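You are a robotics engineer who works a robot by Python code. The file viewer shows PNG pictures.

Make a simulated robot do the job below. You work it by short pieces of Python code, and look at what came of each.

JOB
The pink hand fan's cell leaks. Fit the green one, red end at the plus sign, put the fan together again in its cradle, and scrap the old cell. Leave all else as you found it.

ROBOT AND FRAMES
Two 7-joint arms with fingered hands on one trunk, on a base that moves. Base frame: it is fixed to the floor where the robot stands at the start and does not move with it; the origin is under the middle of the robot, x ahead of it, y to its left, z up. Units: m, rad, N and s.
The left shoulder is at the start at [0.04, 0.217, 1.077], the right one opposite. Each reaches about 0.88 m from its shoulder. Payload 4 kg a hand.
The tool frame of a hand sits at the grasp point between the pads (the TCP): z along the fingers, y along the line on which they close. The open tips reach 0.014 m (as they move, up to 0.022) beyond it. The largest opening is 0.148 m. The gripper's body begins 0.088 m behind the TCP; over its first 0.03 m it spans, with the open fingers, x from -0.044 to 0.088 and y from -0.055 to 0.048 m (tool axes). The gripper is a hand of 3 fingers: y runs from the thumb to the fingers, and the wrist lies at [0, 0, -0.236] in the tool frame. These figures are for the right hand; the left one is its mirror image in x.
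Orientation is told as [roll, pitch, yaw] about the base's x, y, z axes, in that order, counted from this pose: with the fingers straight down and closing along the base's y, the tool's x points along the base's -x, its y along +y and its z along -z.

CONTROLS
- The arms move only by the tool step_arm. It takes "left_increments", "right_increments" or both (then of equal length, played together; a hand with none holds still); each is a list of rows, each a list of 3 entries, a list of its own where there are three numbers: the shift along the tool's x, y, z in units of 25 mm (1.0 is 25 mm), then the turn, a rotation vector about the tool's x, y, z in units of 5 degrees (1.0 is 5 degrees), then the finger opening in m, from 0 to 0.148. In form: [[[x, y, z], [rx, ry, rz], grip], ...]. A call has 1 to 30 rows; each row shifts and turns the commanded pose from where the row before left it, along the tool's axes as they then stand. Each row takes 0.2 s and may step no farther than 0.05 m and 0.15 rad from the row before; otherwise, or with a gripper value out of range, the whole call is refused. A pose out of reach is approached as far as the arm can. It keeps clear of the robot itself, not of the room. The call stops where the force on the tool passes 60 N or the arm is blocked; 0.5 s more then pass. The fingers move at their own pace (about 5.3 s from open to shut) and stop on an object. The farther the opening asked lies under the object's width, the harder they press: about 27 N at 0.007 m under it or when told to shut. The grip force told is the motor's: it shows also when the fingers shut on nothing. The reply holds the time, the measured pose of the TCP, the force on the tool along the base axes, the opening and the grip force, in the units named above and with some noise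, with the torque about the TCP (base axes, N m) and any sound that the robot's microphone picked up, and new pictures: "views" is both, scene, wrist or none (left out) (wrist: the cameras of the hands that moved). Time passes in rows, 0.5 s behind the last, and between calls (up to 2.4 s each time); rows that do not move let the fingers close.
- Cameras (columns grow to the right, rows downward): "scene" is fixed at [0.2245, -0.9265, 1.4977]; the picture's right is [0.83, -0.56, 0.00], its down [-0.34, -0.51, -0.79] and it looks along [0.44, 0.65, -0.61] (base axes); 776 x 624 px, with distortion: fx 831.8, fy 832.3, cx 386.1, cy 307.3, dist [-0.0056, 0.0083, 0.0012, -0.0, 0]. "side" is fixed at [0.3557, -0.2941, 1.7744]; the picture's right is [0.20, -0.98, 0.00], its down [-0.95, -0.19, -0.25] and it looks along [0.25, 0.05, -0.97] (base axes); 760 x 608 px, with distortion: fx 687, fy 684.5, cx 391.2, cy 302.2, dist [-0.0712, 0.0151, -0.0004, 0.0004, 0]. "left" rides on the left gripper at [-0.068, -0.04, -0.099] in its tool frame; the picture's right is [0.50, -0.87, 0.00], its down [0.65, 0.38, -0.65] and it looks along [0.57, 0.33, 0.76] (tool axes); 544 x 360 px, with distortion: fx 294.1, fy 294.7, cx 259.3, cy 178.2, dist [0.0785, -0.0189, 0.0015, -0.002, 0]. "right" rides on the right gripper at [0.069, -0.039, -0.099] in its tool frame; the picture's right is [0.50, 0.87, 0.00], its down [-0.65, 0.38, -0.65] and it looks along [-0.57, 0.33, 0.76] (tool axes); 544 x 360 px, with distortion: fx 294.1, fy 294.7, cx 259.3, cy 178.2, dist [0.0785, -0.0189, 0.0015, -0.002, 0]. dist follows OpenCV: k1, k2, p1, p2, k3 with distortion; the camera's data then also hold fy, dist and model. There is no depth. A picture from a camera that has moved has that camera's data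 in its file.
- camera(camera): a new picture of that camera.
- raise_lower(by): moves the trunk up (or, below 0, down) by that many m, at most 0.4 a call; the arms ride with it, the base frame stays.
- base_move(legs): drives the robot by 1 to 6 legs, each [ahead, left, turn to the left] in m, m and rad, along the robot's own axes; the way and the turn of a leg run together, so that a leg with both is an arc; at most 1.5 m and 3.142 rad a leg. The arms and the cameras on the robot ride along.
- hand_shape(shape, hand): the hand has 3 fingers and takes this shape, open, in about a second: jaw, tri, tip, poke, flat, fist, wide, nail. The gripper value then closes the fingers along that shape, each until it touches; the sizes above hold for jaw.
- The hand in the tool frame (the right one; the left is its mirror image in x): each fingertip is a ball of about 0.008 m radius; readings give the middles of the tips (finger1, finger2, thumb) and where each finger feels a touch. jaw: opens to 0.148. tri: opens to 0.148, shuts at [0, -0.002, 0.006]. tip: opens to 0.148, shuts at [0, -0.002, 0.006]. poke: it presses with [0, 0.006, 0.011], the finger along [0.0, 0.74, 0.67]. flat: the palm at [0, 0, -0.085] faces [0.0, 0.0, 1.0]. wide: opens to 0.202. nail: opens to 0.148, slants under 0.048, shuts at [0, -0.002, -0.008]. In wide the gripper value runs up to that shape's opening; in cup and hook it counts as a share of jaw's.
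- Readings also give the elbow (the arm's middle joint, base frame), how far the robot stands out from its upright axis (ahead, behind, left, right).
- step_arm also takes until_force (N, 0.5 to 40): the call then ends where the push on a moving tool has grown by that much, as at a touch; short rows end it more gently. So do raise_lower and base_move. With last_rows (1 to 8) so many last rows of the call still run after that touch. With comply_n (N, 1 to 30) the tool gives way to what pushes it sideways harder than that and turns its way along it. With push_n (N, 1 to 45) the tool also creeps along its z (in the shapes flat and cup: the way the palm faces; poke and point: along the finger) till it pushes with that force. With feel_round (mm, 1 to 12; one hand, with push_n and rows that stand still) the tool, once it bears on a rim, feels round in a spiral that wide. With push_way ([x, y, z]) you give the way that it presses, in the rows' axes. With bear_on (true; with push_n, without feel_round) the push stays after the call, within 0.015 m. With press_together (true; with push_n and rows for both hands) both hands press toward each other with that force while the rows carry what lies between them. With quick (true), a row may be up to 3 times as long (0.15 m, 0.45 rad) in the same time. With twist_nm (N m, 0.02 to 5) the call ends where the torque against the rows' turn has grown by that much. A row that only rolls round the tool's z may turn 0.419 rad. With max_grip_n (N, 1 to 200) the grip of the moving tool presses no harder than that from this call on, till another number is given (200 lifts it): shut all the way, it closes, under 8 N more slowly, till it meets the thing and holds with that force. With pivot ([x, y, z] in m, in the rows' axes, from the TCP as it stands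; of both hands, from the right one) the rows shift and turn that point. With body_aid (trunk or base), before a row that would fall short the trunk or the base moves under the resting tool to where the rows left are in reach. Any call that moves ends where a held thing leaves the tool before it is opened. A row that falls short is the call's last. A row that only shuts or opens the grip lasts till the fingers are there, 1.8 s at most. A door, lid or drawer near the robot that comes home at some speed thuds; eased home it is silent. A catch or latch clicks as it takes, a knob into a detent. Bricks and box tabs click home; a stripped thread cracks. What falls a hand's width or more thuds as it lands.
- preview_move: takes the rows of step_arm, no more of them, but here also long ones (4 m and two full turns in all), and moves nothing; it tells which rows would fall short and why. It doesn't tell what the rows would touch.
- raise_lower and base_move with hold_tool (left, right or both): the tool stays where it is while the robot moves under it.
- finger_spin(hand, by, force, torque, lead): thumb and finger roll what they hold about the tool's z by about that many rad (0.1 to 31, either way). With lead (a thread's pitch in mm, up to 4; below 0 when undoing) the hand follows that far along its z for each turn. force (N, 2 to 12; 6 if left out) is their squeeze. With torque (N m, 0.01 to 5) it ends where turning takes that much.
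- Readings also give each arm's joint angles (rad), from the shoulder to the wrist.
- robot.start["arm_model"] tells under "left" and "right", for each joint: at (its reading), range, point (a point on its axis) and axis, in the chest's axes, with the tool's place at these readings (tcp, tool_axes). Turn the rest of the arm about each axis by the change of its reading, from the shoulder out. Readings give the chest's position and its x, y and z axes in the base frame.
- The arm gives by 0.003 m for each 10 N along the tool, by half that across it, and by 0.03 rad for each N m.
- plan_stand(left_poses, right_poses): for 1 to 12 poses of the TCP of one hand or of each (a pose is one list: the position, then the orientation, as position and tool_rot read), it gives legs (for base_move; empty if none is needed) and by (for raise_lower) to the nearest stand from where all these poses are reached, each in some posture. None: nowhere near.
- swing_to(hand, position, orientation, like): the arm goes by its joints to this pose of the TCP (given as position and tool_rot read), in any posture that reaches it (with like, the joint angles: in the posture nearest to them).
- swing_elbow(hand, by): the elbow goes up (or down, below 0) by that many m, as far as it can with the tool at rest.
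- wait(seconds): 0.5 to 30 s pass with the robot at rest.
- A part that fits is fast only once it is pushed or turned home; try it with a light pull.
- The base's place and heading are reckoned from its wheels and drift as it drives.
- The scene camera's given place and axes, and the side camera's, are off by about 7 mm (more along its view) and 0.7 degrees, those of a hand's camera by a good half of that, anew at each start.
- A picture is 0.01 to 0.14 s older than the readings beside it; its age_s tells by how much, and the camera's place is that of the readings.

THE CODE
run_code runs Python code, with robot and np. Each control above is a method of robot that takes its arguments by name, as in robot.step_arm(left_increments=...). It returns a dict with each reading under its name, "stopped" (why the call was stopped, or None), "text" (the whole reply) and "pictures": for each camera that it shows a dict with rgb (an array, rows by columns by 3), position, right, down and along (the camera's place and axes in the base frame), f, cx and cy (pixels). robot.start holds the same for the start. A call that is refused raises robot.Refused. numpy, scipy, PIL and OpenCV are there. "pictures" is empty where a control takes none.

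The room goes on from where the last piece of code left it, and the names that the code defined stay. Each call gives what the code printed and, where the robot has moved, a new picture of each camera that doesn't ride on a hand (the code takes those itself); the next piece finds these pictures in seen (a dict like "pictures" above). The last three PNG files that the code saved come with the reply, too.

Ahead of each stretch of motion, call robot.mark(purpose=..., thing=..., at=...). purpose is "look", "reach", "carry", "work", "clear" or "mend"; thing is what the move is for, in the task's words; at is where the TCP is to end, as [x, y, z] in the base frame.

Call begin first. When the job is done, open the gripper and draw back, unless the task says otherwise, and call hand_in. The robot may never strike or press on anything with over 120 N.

Request:
begin()

```text
The code runs in /workdir/runs/start0.
time: 0.0
left_position: [0.5261, -0.0467, 1.0151]
left_tool_rot: [0.0, 0.001, 0.001]
left_contact_force: [0.3, -0.1, -0.1]
left_moment: [-0.02, 0.01, 0.02]
left_grip_width: 0.1478
left_grasp_force: 0.1
left_shape: jaw
left_fingertips: [[-0.0709, 0.0412, 0.0067], [0.0712, 0.0405, 0.0064], [0.0, -0.082, 0.0055]]
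left_joint angles: [2.021, 0.01, -1.754, 1.143, -1.731, 1.957, -1.11]
left_elbow: [0.3688, 0.1904, 1.2304]
right_position: [0.164, -0.5885, 0.9736]
right_tool_rot: [-0.001, 0.001, 0.001]
right_contact_force: [0.3, -0.3, 0.4]
right_moment: [0.0, 0.03, 0.02]
right_grip_width: 0.1478
right_grasp_force: 0.1
right_shape: jaw
right_fingertips: [[0.0716, 0.0409, 0.0058], [-0.0719, 0.0409, 0.0062], [-0.0002, -0.0817, 0.0057]]
right_joint angles: [1.789, 0.419, 1.208, 1.976, 0.531, 2.157, -1.635]
right_elbow: [0.3526, -0.3879, 1.1587]
trunk travel left (down, up): [-0.247, 0.259]
robot x, y, heading: [0.0029, -0.0008, 0.001]
stands out: [0.621, 0.276, 0.276, 0.679]
chest position: [0.0045, -0.0024, 1.0757]
chest axes: [[1.0, 0.0, -0.0043], [0.0, 1.0, 0.002], [0.0043, -0.002, 1.0]]
at 0 s; pictures: scene, side
```

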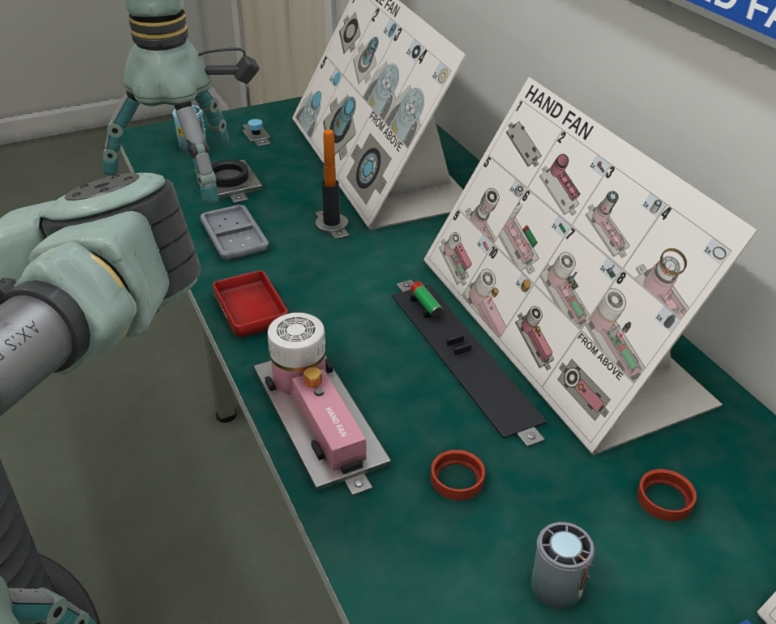

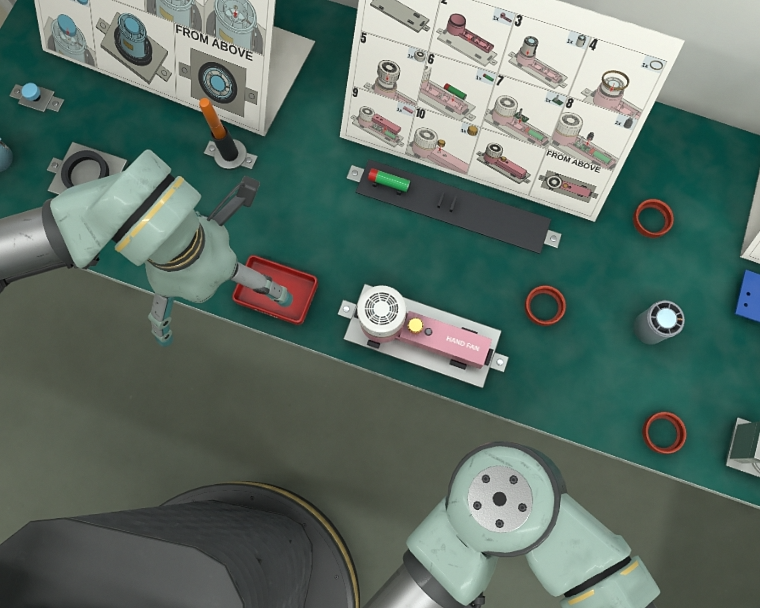

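```python
from PIL import Image
import cv2, os
print(robot.start.keys())
print(robot.start['arm_model'])
P=robot.start['pictures']
for k,v in P.items():
    print(k,{a:(b if a!='rgb' else b.shape) for a,b in v.items()})
def crop(pic,box,s,name):
    im=Image.fromarray(pic['rgb'] if isinstance(pic,dict) else pic).crop(box)
    im=im.resize((int(im.width*s),int(im.height*s)),Image.LANCZOS); im.save(name)
crop(P['scene'],(420,70,770,460),3.5,'a.png')
crop(P['side'],(330,0,700,260),3.5,'b.png')
crop(P['scene'],(190,190,560,510),3.5,'c.png')
```

```text
dict_keys(['stopped', 'text', 'time', 'left_position', 'left_tool_rot', 'left_contact_force', 'left_moment', 'left_grip_width', 'left_grasp_force', 'left_shape', 'left_fingertips', 'left_joint angles', 'left_elbow', 'right_position', 'right_tool_rot', 'right_contact_force', 'right_moment', 'right_grip_width', 'right_grasp_force', 'right_shape', 'right_fingertips', 'right_joint angles', 'right_elbow', 'trunk travel left (down, up)', 'robot x, y, heading', 'stands out', 'chest position', 'chest axes', 'pictures', 'arm_model'])
{'left': {'at': [2.02092, 0.0096, -1.75406, 1.14302, -1.73189, 1.95704, -1.11038], 'range': [[-1.15192, 2.96706], [-0.40143, 2.56563], [-2.56563, 2.56563], [0.03491, 2.51327], [-2.86234, 2.86234], [-2.86234, 2.86234], [-3.00197, 3.00197]], 'point': [[0.0354, 0.1486, 0.0007], [0.0354, 0.2188, 0.0005], [0.1338, 0.2199, 0.0486], [0.3662, 0.193, 0.1561], [0.43, 0.1264, 0.1735], [0.5156, -0.0418, 0.1808], [0.516, -0.0419, 0.1258]], 'axis': [[0.0, -1.0, 0.002], [-0.4389, 0.0018, 0.8986], [-0.8985, -0.0105, -0.4388], [0.4299, 0.1805, -0.8846], [-0.4534, 0.8905, -0.0386], [0.3809, 0.7773, 0.5007], [-0.0078, 0.0032, 1.0]], 'slides': [False, False, False, False, False, False, False], 'tcp': [0.5175, -0.0425, -0.0549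], 'tool_axes': [[-1.0, 0.0, -0.0078], [0.0001, 1.0, -0.0032], [0.0078, -0.0032, -1.0]]}, 'right': {'at': [1.78949, 0.41958, 1.20829, 1.97501, 0.53023, 2.15758, -1.6345], 'range': [[-1.15192, 2.96706], [-0.40143, 2.56563], [-2.56563, 2.56563], [0.03491, 2.51327], [-2.86234, 2.86234], [-2.86234, 2.86234], [-3.00197, 3.00197]], 'point': [[0.0354, -0.1442, 0.0013], [0.0354, -0.2144, 0.0014], [0.133, -0.2589, 0.0236], [0.3472, -0.3886, 0.0834], [0.2986, -0.4655, 0.1066], [0.1543, -0.5835, 0.1372], [0.1547, -0.5837, 0.0822]], 'axis': [[0.0, -1.0, 0.002], [0.2212, -0.002, -0.9752], [0.8907, -0.4069, 0.2028], [0.066, -0.3257, -0.9432], [-0.7639, -0.6246, 0.1623], [-0.0517, -0.8665, -0.4964], [0.0075, -0.0048, -1.0]], 'slides': [False, False, False, False, False, False, False], 'tcp': [0.156, -0.5846, -0.0985], 'tool_axes': [[-1.0, 0.0003, -0.0075], [0.0003, 1.0, -0.0048], [0.0075, -0.0048, -1.0]]}}
scene {'position': array([ 0.2245, -0.9265,  1.4977]), 'right': array([ 0.8285, -0.56  ,  0.    ]), 'down': array([-0.3431, -0.5076, -0.7903]), 'along': array([ 0.4426,  0.6548, -0.6127]), 'f': 831.8, 'cx': 386.1, 'cy': 307.3, 'fy': 832.3, 'dist': array([-0.0056,  0.0083,  0.0012, -0.    ,  0.    ]), 'model': 'radial', 'age_s': 0.112, 'rgb': (624, 776, 3)}
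right {'position': array([ 0.0967, -0.6275,  1.0721]), 'right': array([-4.989e-01,  8.667e-01, -1.000e-04]), 'down': array([0.656 , 0.3776, 0.6535]), 'along': array([ 0.5665,  0.3259, -0.7569]), 'f': 294.1, 'cx': 259.3, 'cy': 178.2, 'fy': 294.7, 'dist': array([ 0.0785, -0.0189,  0.0015, -0.002 ,  0.    ]), 'model': 'radial', 'age_s': 0.025, 'rgb': (360, 544, 3)}
left {'position': array([ 0.5954, -0.0863,  1.1143]), 'right': array([-0.4991, -0.8665,  0.0025]), 'down': array([-0.654 ,  0.3787,  0.6548]), 'along': array([-0.5683,  0.3252, -0.7558]), 'f': 294.1, 'cx': 259.3, 'cy': 178.2, 'fy': 294.7, 'dist': array([ 0.0785, -0.0189,  0.0015, -0.002 ,  0.    ]), 'model': 'radial', 'age_s': 0.028, 'rgb': (360, 544, 3)}
side {'position': array([ 0.3557, -0.2941,  1.7744]), 'right': array([ 0.1976, -0.9803,  0.    ]), 'down': array([-0.949 , -0.1912, -0.2508]), 'along': array([ 0.2459,  0.0496, -0.968 ]), 'f': 687.0, 'cx': 391.2, 'cy': 302.2, 'fy': 684.5, 'dist': array([-0.0712,  0.0151, -0.0004,  0.0004,  0.    ]), 'model': 'radial', 'age_s': 0.085, 'rgb': (608, 760, 3)}
at 0 s; pictures: a.png, b.png, c.png
```

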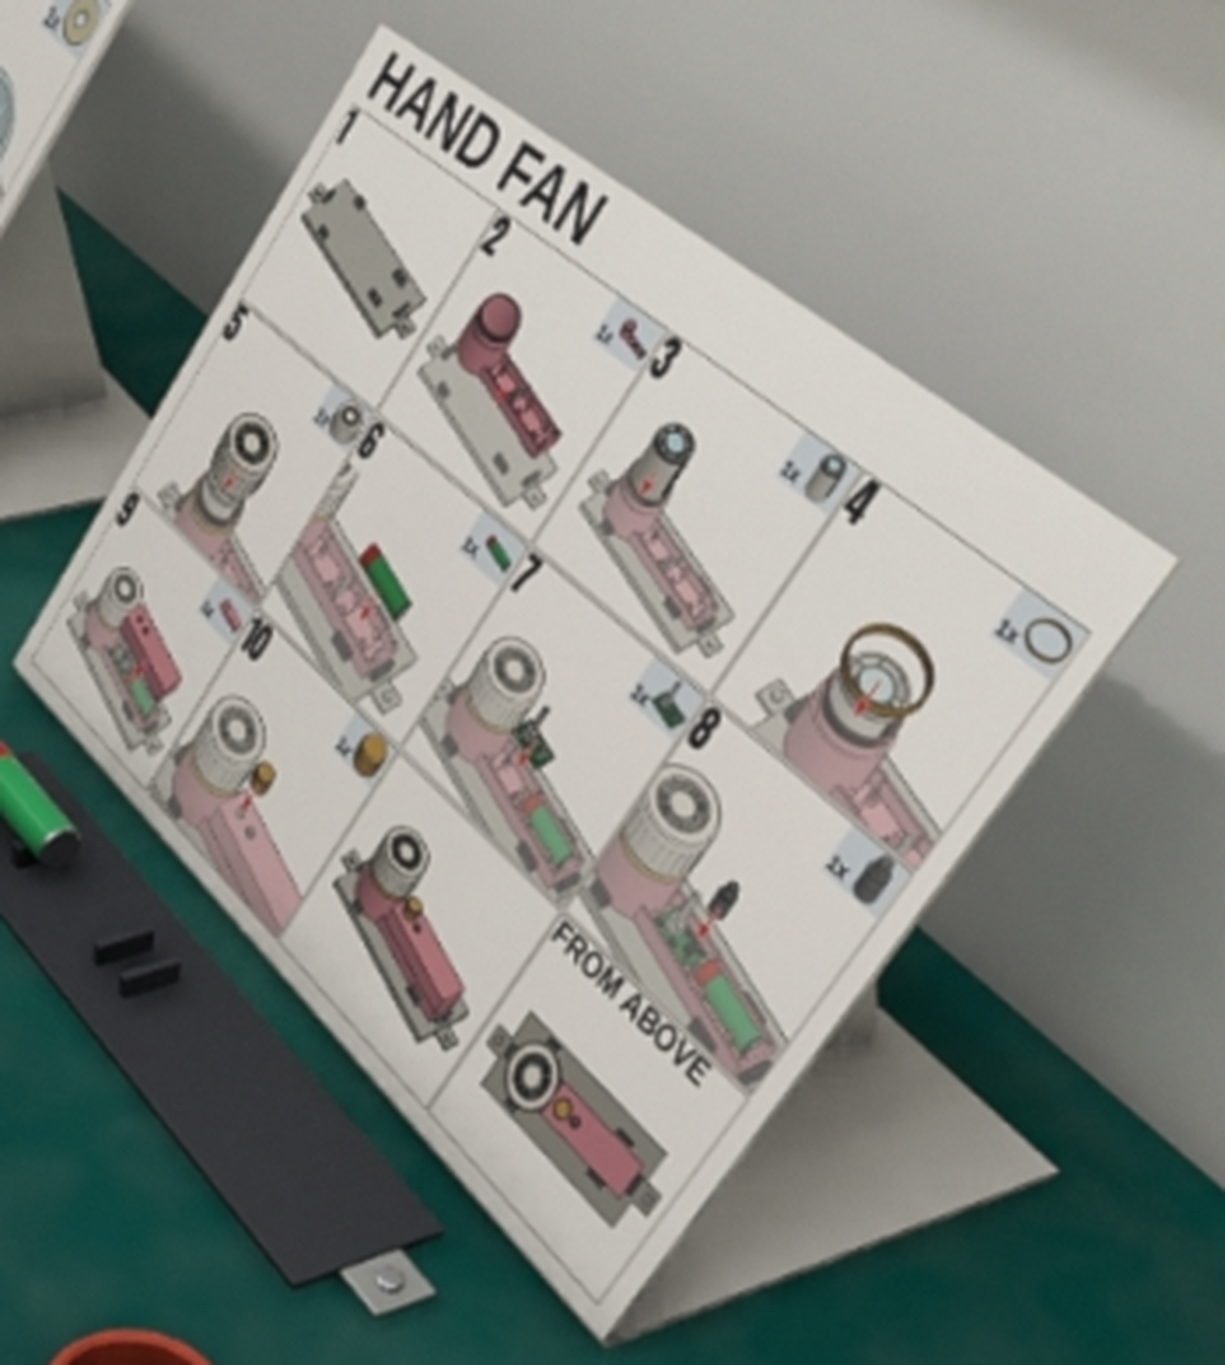

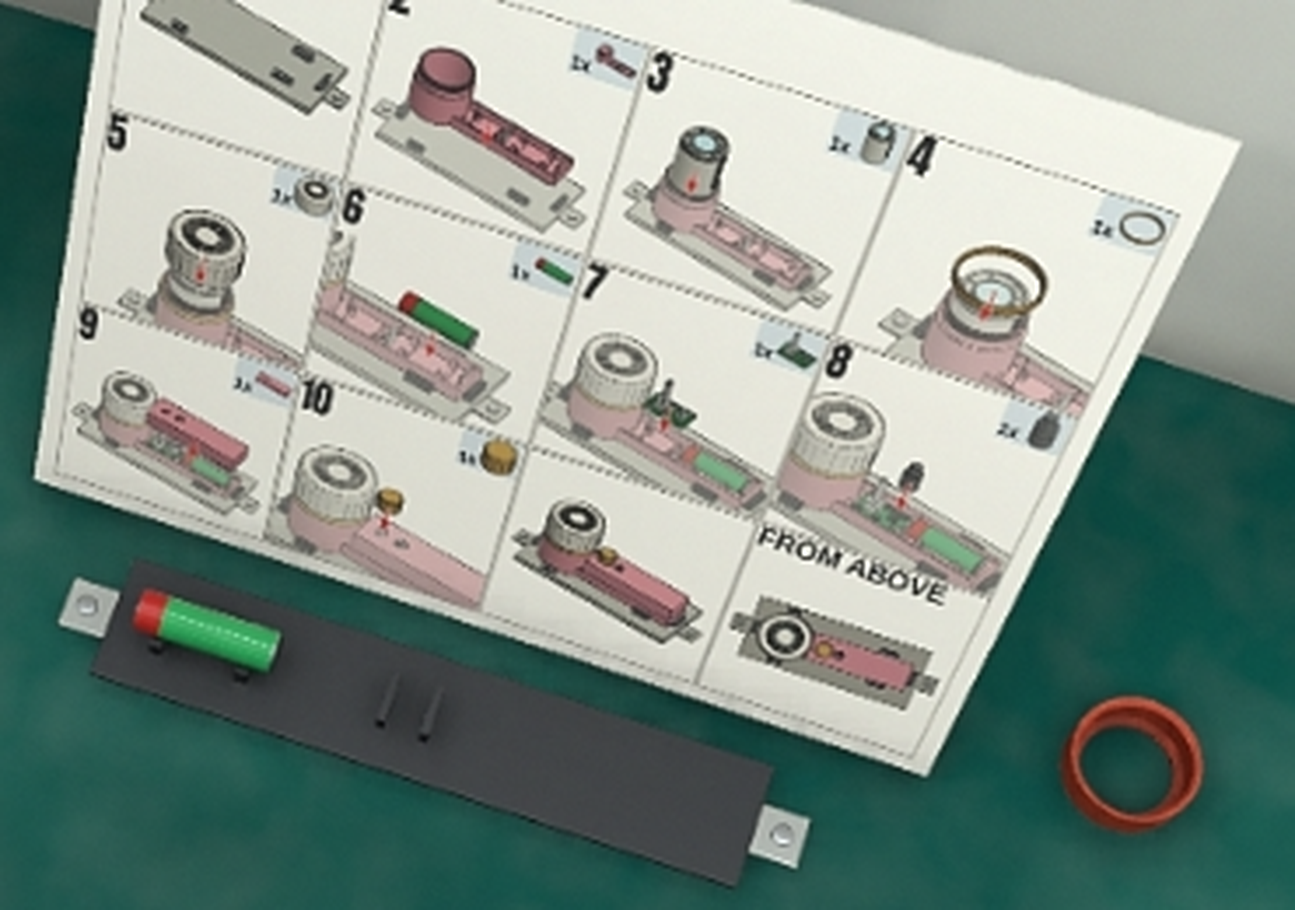

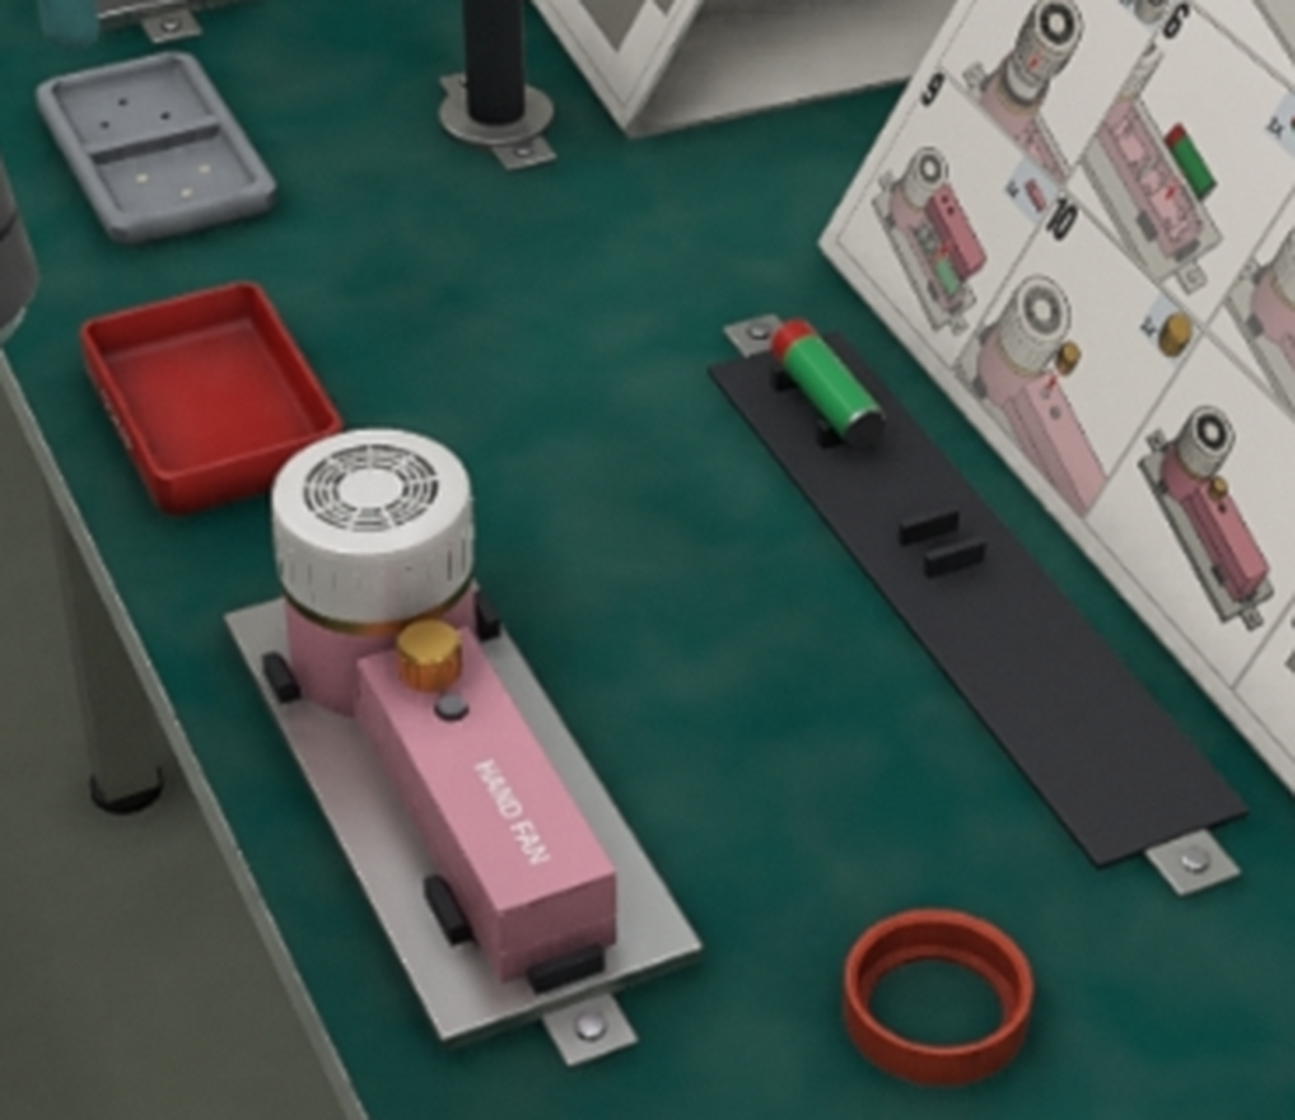

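```python
def avg(cam,n=8):
    ims=[]
    for i in range(n):
        r=robot.camera(camera=cam); p=r['pictures'][cam]; ims.append(p['rgb'].astype(float))
    p=dict(p); p['rgb']=np.clip(np.mean(ims,0),0,255).astype(np.uint8); return p,r
S0,r=avg('scene'); D0,r=avg('side'); L0,r=avg('left',3); R0,r=avg('right',3)
print(r['text'])
crop(D0,(320,260,520,400),6,'a.png')
crop(S0,(240,300,400,500),6,'b.png')
Image.fromarray(np.vstack([L0['rgb'],R0['rgb']])).resize((1088,1440),Image.LANCZOS).save('c.png')
```

```text
taken
at 0 s; pictures: a.png, b.png, c.png
```

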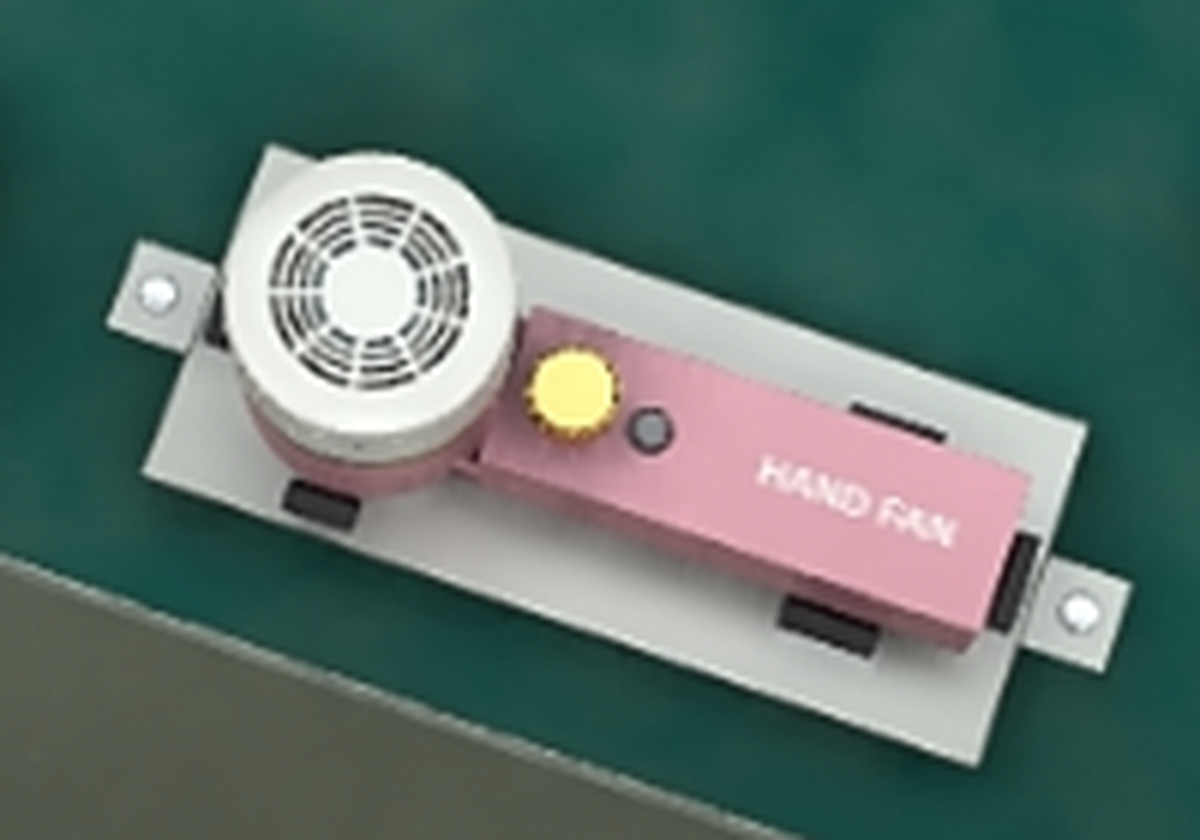

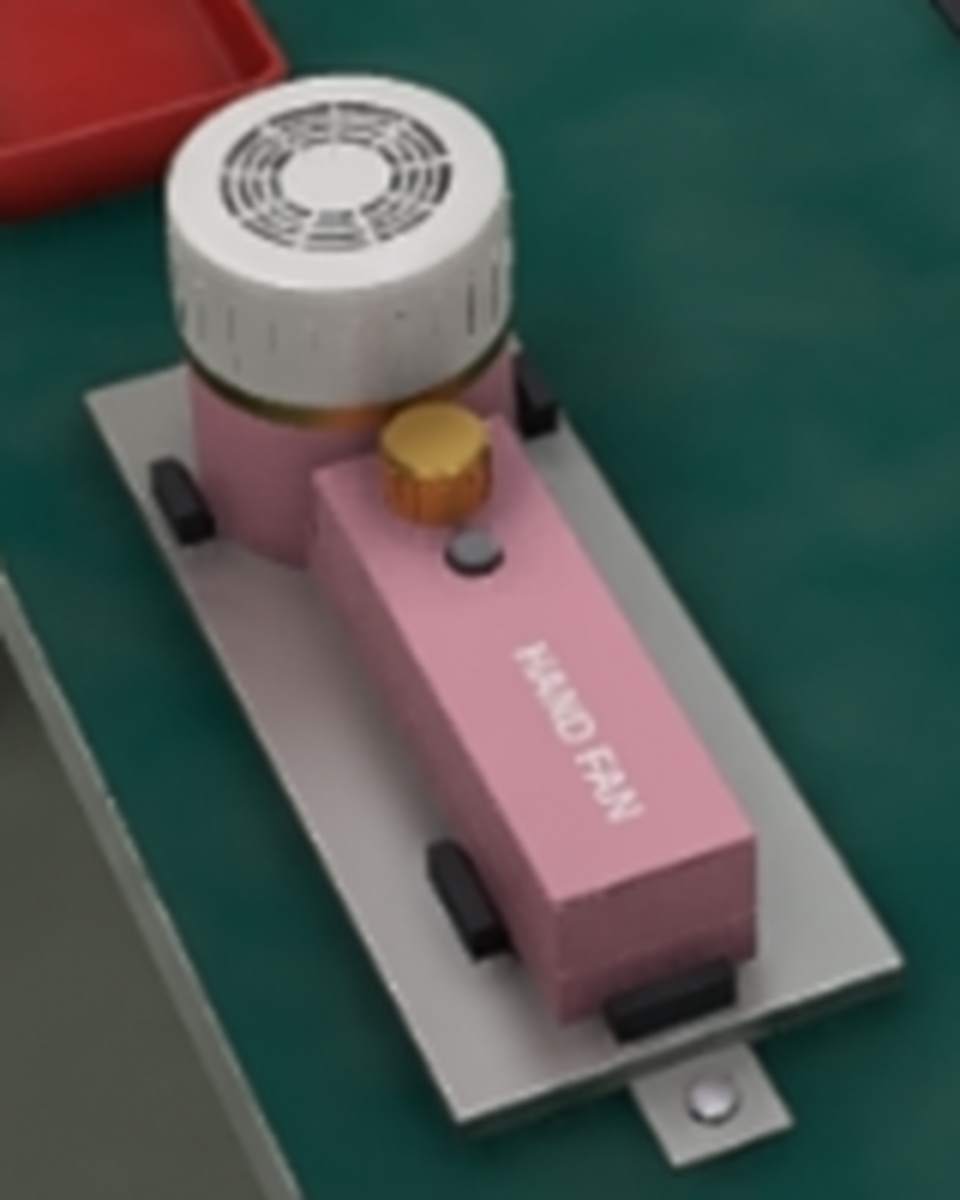

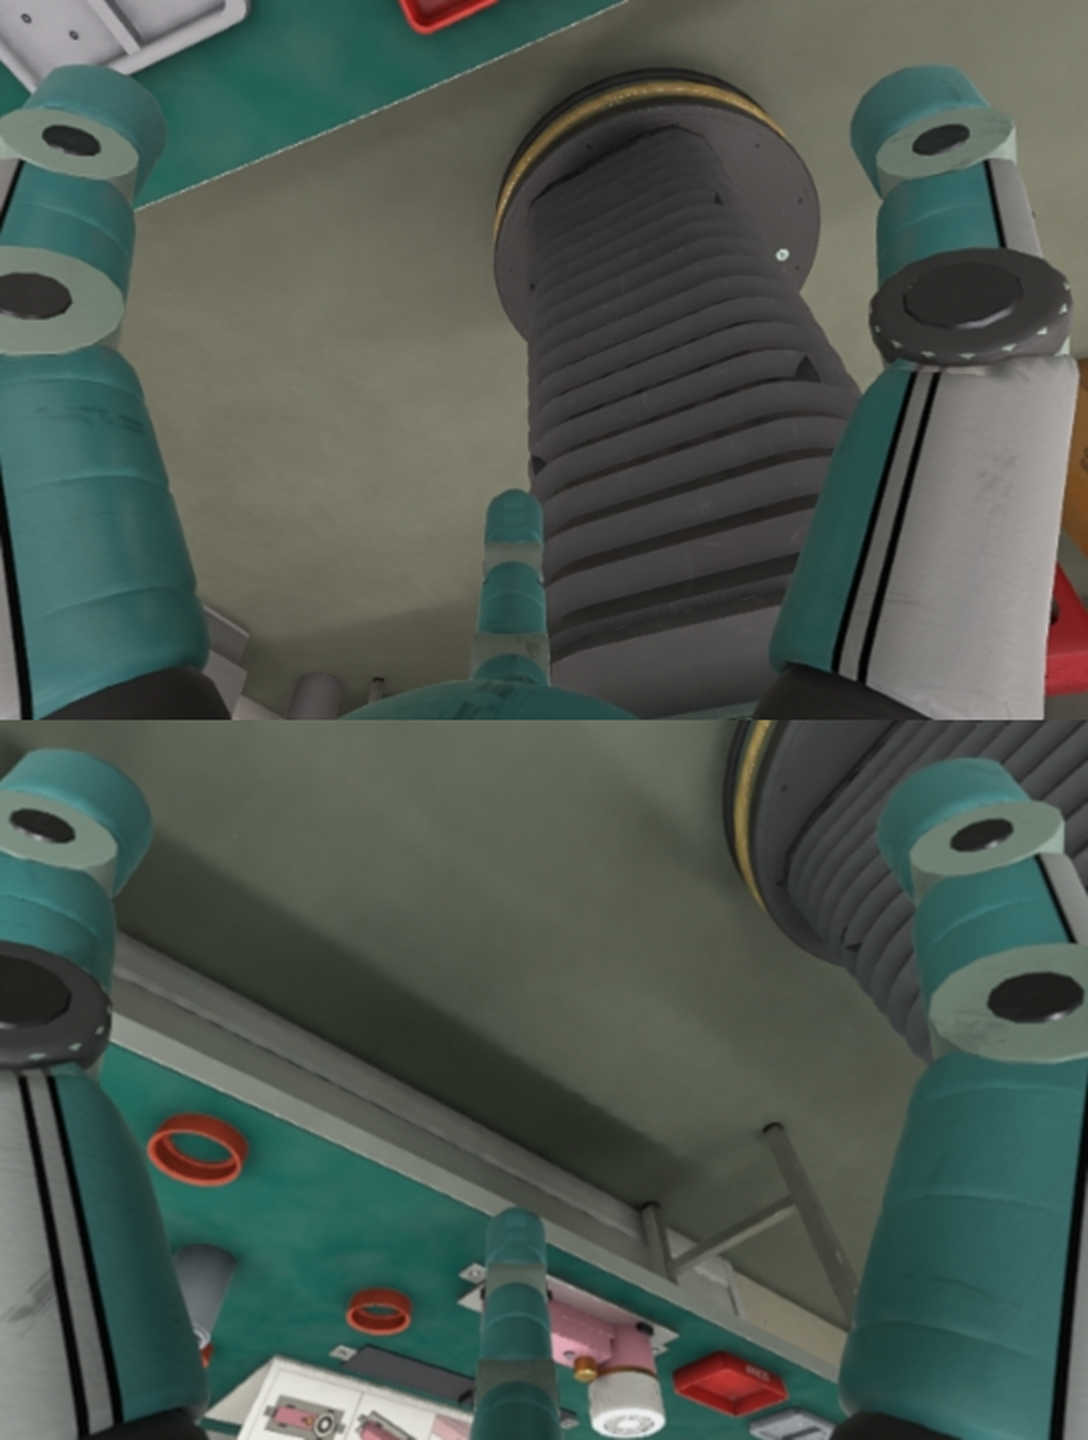

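```python
from scipy.spatial.transform import Rotation as Rot
from scipy.optimize import least_squares
np.set_printoptions(precision=4,suppress=True,linewidth=160)
def K(p): return np.array([[p['f'],0,p['cx']],[0,p.get('fy',p['f']),p['cy']],[0,0,1.]])
def Rc(p):
    M=np.array([p['right'],p['down'],p['along']]).T
    u,s,vt=np.linalg.svd(M); return u@vt
def ray(p,uv):
    n=cv2.undistortPoints(np.array([[uv]],float),K(p),np.array(p['dist'],float))[0,0]
    d=Rc(p)@np.array([n[0],n[1],1]); return np.array(p['position'],float),d/np.linalg.norm(d)
def proj(p,X):
    X=np.atleast_2d(np.array(X,float)); c=(X-p['position'])@Rc(p)
    return cv2.projectPoints(c,np.zeros(3),np.zeros(3),K(p),np.array(p['dist'],float))[0][:,0]
def tri(*obs):
    A=np.zeros((3,3));b=np.zeros(3)
    rs=[ray(p,uv) for p,uv in obs]
    for o,d in rs:
        M=np.eye(3)-np.outer(d,d);A+=M;b+=M@o
    X=np.linalg.solve(A,b)
    return X,[round(1000*np.linalg.norm(np.cross(X-o,d)),1) for o,d in rs]
def onz(p,uv,z):
    o,d=ray(p,uv); return o+d*(z-o[2])/d[2]
def un(box,s,uv): return (box[0]+(uv[0]+0.5)/s-0.5,box[1]+(uv[1]+0.5)/s-0.5)
dA=lambda uv:un((320,260),6,uv); sB=lambda uv:un((240,300),6,uv)
dB=lambda uv:un((330,0),3.5,uv); sC=lambda uv:un((190,190),3.5,uv); sA=lambda uv:un((420,70),3.5,uv)
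pts={'headtop':(dA((371,291)),sB((337,177))),
'knobtop':(dA((573,389)),sB((435,438))),
'button':(dA((651,429)),sB((474,548))),
'cov_end_near':(dA((977,631)),sB((556,906))),
'cov_end_far':(dA((1031,474)),sB((756,836))),
'cov_head_near':(dA((481,459)),sB((314,472))),
'cov_head_far':(dA((534,306)),sB((500,416))),
'pl_end_near':(dA((977,765)),sB((460,1123))),
'pl_end_far':(dA((1087,424)),sB((904,964))),
'pl_head_near':(dA((142,470)),sB((85,397))),
'screw_end':(dA((1079,611)),sB((713,1098))),
'mat_screwL':(dB((88,604)),sC((757,330))),
'mat_screwR':(dB((783,835)),sC((1194,859))),
'mat_nearL':(dB((91,672)),sC((709,369))),
'mat_nearR':(dB((736,884)),sC((1099,864))),
'mat_farR':(dB((774,766)),sC((1248,813))),
'card_L':(dB((36,481)),sC((819,243))),
'card_R':(dB((927,775)),sA((606,1343))),
'card_TR':(dB((1241,143)),sA((1178,558))),
}
for k,(d,s) in pts.items():
    print(k,*tri((D0,d),(S0,s)))
crop(R0['rgb'][::-1,::-1].copy(),(100,0,400,110),5,'a.png')
crop(D0,(340,150,580,270),6,'b.png')
crop(S0,(380,265,560,455),6,'c.png')
```

```text
headtop [ 0.5684 -0.2353  0.8742] [np.float64(5.3), np.float64(5.3)]
knobtop [ 0.5613 -0.2837  0.845 ] [np.float64(5.7), np.float64(5.7)]
button [ 0.5581 -0.3032  0.8329] [np.float64(5.9), np.float64(5.9)]
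cov_end_near [ 0.5266 -0.3863  0.8269] [np.float64(6.3), np.float64(6.3)]
cov_end_far [ 0.5657 -0.3923  0.8273] [np.float64(6.5), np.float64(6.5)]
cov_head_near [ 0.5436 -0.2658  0.8315] [np.float64(5.8), np.float64(5.8)]
cov_head_far [ 0.5827 -0.2708  0.8303] [np.float64(5.6), np.float64(5.6)]
pl_end_near [ 0.5003 -0.3949  0.794 ] [np.float64(6.9), np.float64(6.9)]
pl_end_far [ 0.5885 -0.4073  0.7926] [np.float64(6.6), np.float64(6.6)]
pl_head_near [ 0.5312 -0.1851  0.7978] [np.float64(6.3), np.float64(6.3)]
screw_end [ 0.5426 -0.4131  0.7907] [np.float64(6.8), np.float64(6.8)]
mat_screwL [ 0.7928 -0.1456  0.7948] [np.float64(5.6), np.float64(5.6)]
mat_screwR [ 0.7478 -0.4636  0.7885] [np.float64(6.3), np.float64(6.3)]
mat_nearL [ 0.7628 -0.1536  0.792 ] [np.float64(5.0), np.float64(5.0)]
mat_nearR [ 0.7214 -0.4468  0.7871] [np.float64(6.7), np.float64(6.7)]
mat_farR [ 0.7801 -0.4557  0.7852] [np.float64(6.6), np.float64(6.6)]
card_L [ 0.8484 -0.1103  0.7959] [np.float64(4.2), np.float64(4.2)]
card_R [ 0.7897 -0.5227  0.7856] [np.float64(6.4), np.float64(6.4)]
card_TR [ 0.9397 -0.5454  1.0459] [np.float64(3.9), np.float64(3.9)]
at 0 s; pictures: a.png, b.png, c.png
```

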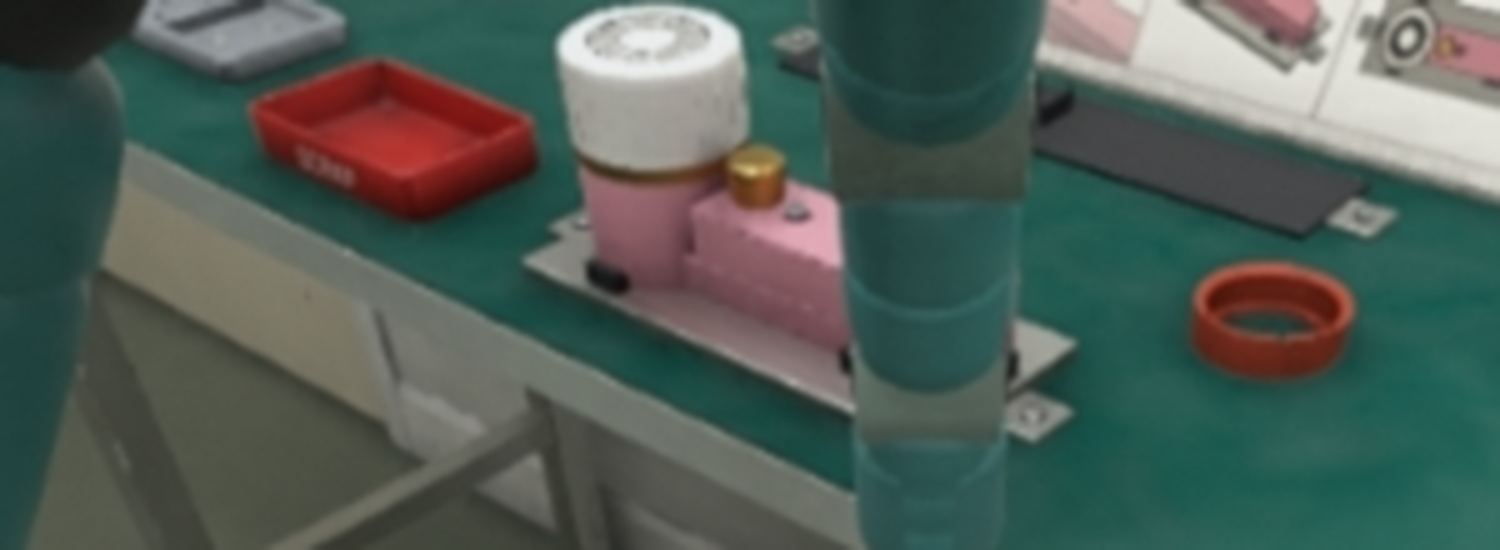

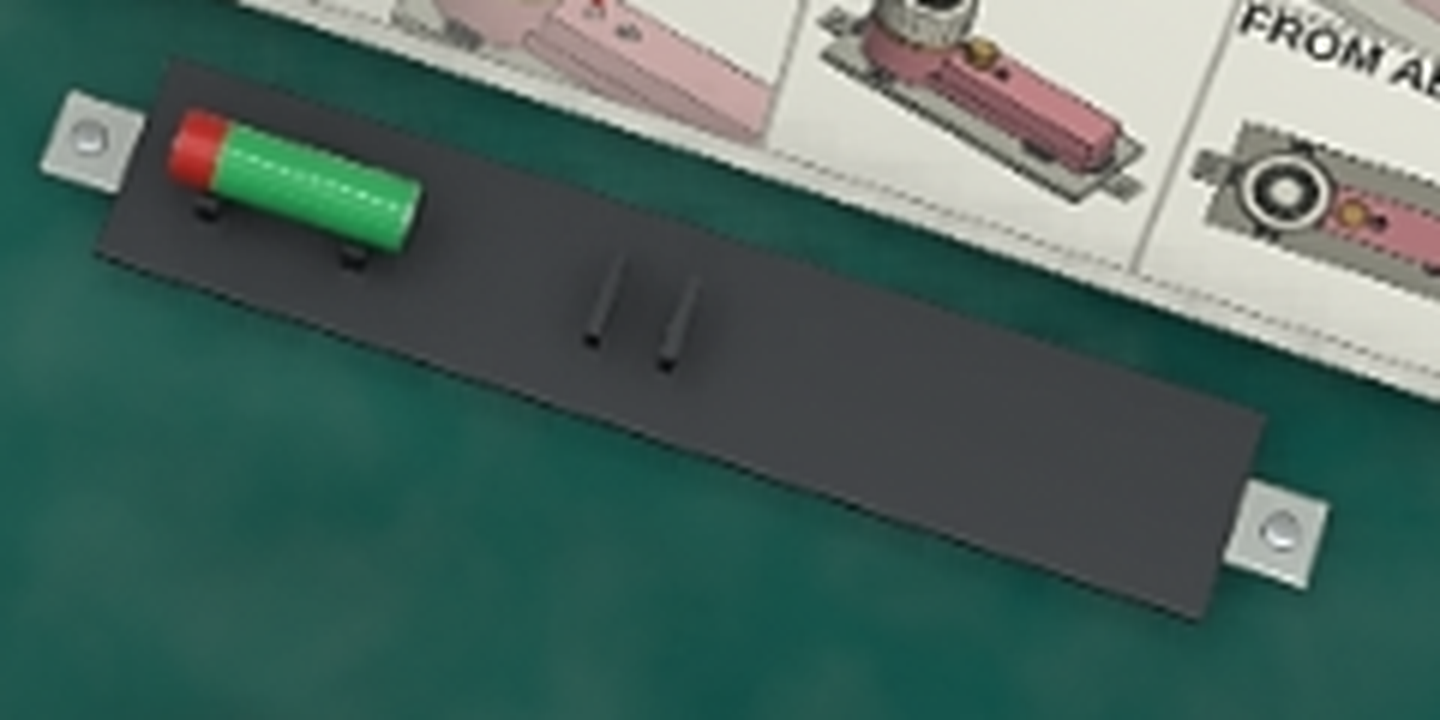

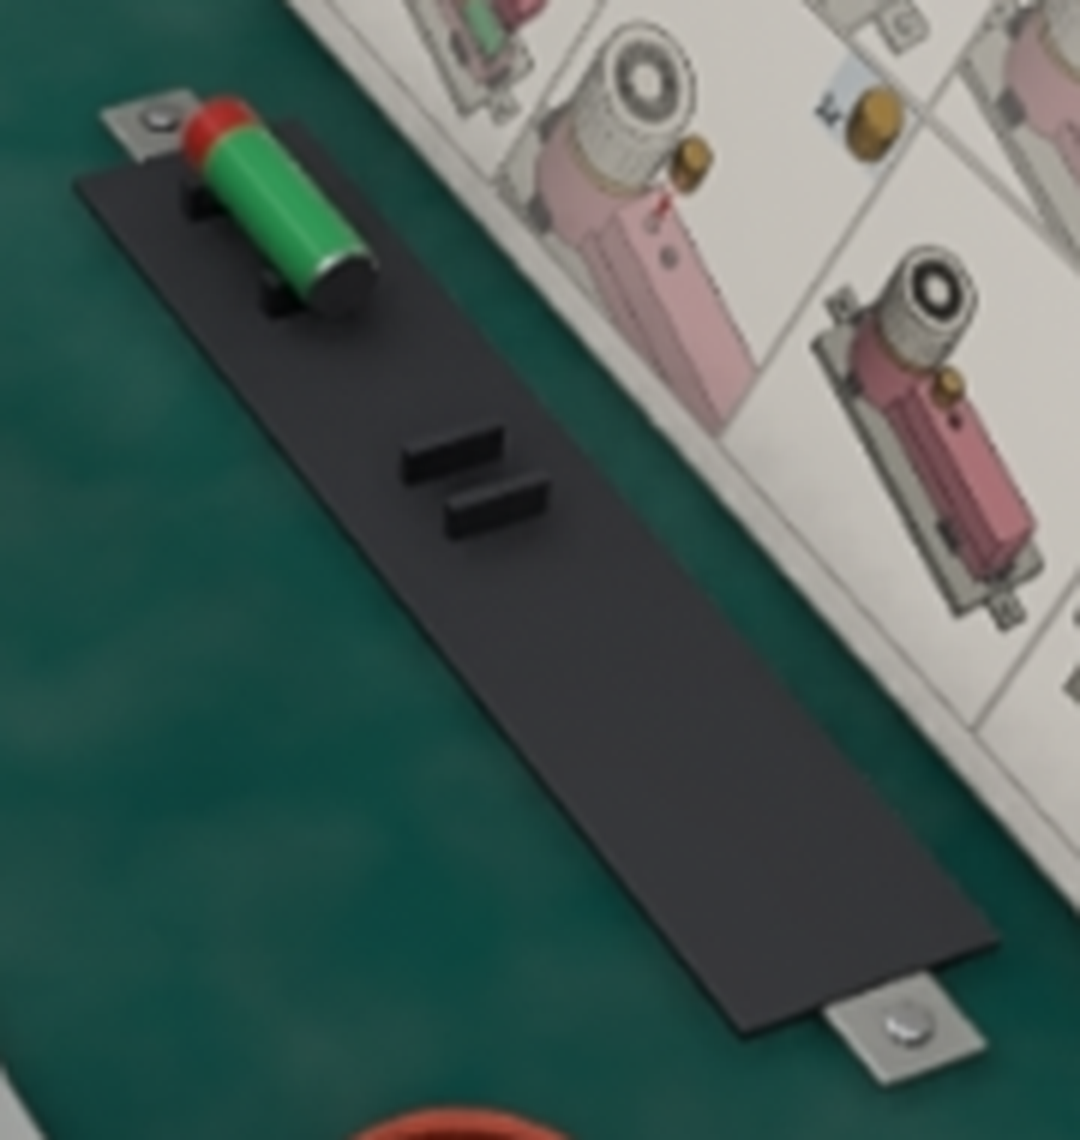

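```python
crop(S0,(80,0,280,220),5.5,'a.png')
crop(D0,(120,160,340,360),5.5,'b.png')
# rectified card
cL=tri((D0,pts['card_L'][0]),(S0,pts['card_L'][1]))[0]
src=np.float32([sA((381,26)),sA((1178,558)),sA((606,1343)),sA((14,662))])
H=cv2.getPerspectiveTransform(src,np.float32([[0,0],[1680,0],[1680,1200],[0,1200]]))
Image.fromarray(cv2.warpPerspective(S0['rgb'],H,(1680,1200),flags=cv2.INTER_LANCZOS4)).save('c.png')
print('leg',onz(S0,(226,415),0))
for uv in [(773/2,(1128-720)/2),(650/2,(1207-720)/2)]: print('legR',onz(R0,uv,0))
for uv in [(200,311),(400,381),(740,499)]: print('edge',onz(D0,uv,0.79))
yaw=np.radians(-8.1)
print(robot.plan_stand(left_poses=[[0.56,-0.284,0.84,0,0,yaw],[0.785,-0.195,0.81,0,0,yaw-np.pi/2],[0.55,-0.35,0.82,0,0,yaw-np.pi/2],[0.58,-0.08,0.82,0,0,yaw-np.pi/2]],right_poses=[[0.55,-0.335,0.83,0,0,yaw+np.pi/2]]))
print(robot.plan_stand(right_poses=[[0.56,-0.284,0.84,0,0,yaw],[0.785,-0.195,0.81,0,0,yaw+np.pi/2],[0.55,-0.35,0.82,0,0,yaw+np.pi/2],[0.58,-0.08,0.82,0,0,yaw+np.pi/2]]))
```

```text
leg [0.7247 0.5335 0.    ]
legR [0.7237 0.4878 0.    ]
legR [1.1455 0.4238 0.    ]
edge [0.5364 0.0318 0.79  ]
edge [ 0.493  -0.2793  0.79  ]
edge [ 0.421  -0.7818  0.79  ]
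{'stopped': None, 'text': 'legs: [[0.225, -0.15, 0.0], [0.0, 0.0, -0.262]]\nby: 0.0', 'legs': [[0.225, -0.15, 0.0], [0.0, 0.0, -0.262]], 'by': 0.0, 'pictures': {}}
{'stopped': None, 'text': 'legs: [[0.225, 0.0, 0.0]]\nby: 0.0', 'legs': [[0.225, 0.0, 0.0]], 'by': 0.0, 'pictures': {}}
at 0 s; pictures: scene, side, a.png, b.png, c.png
```

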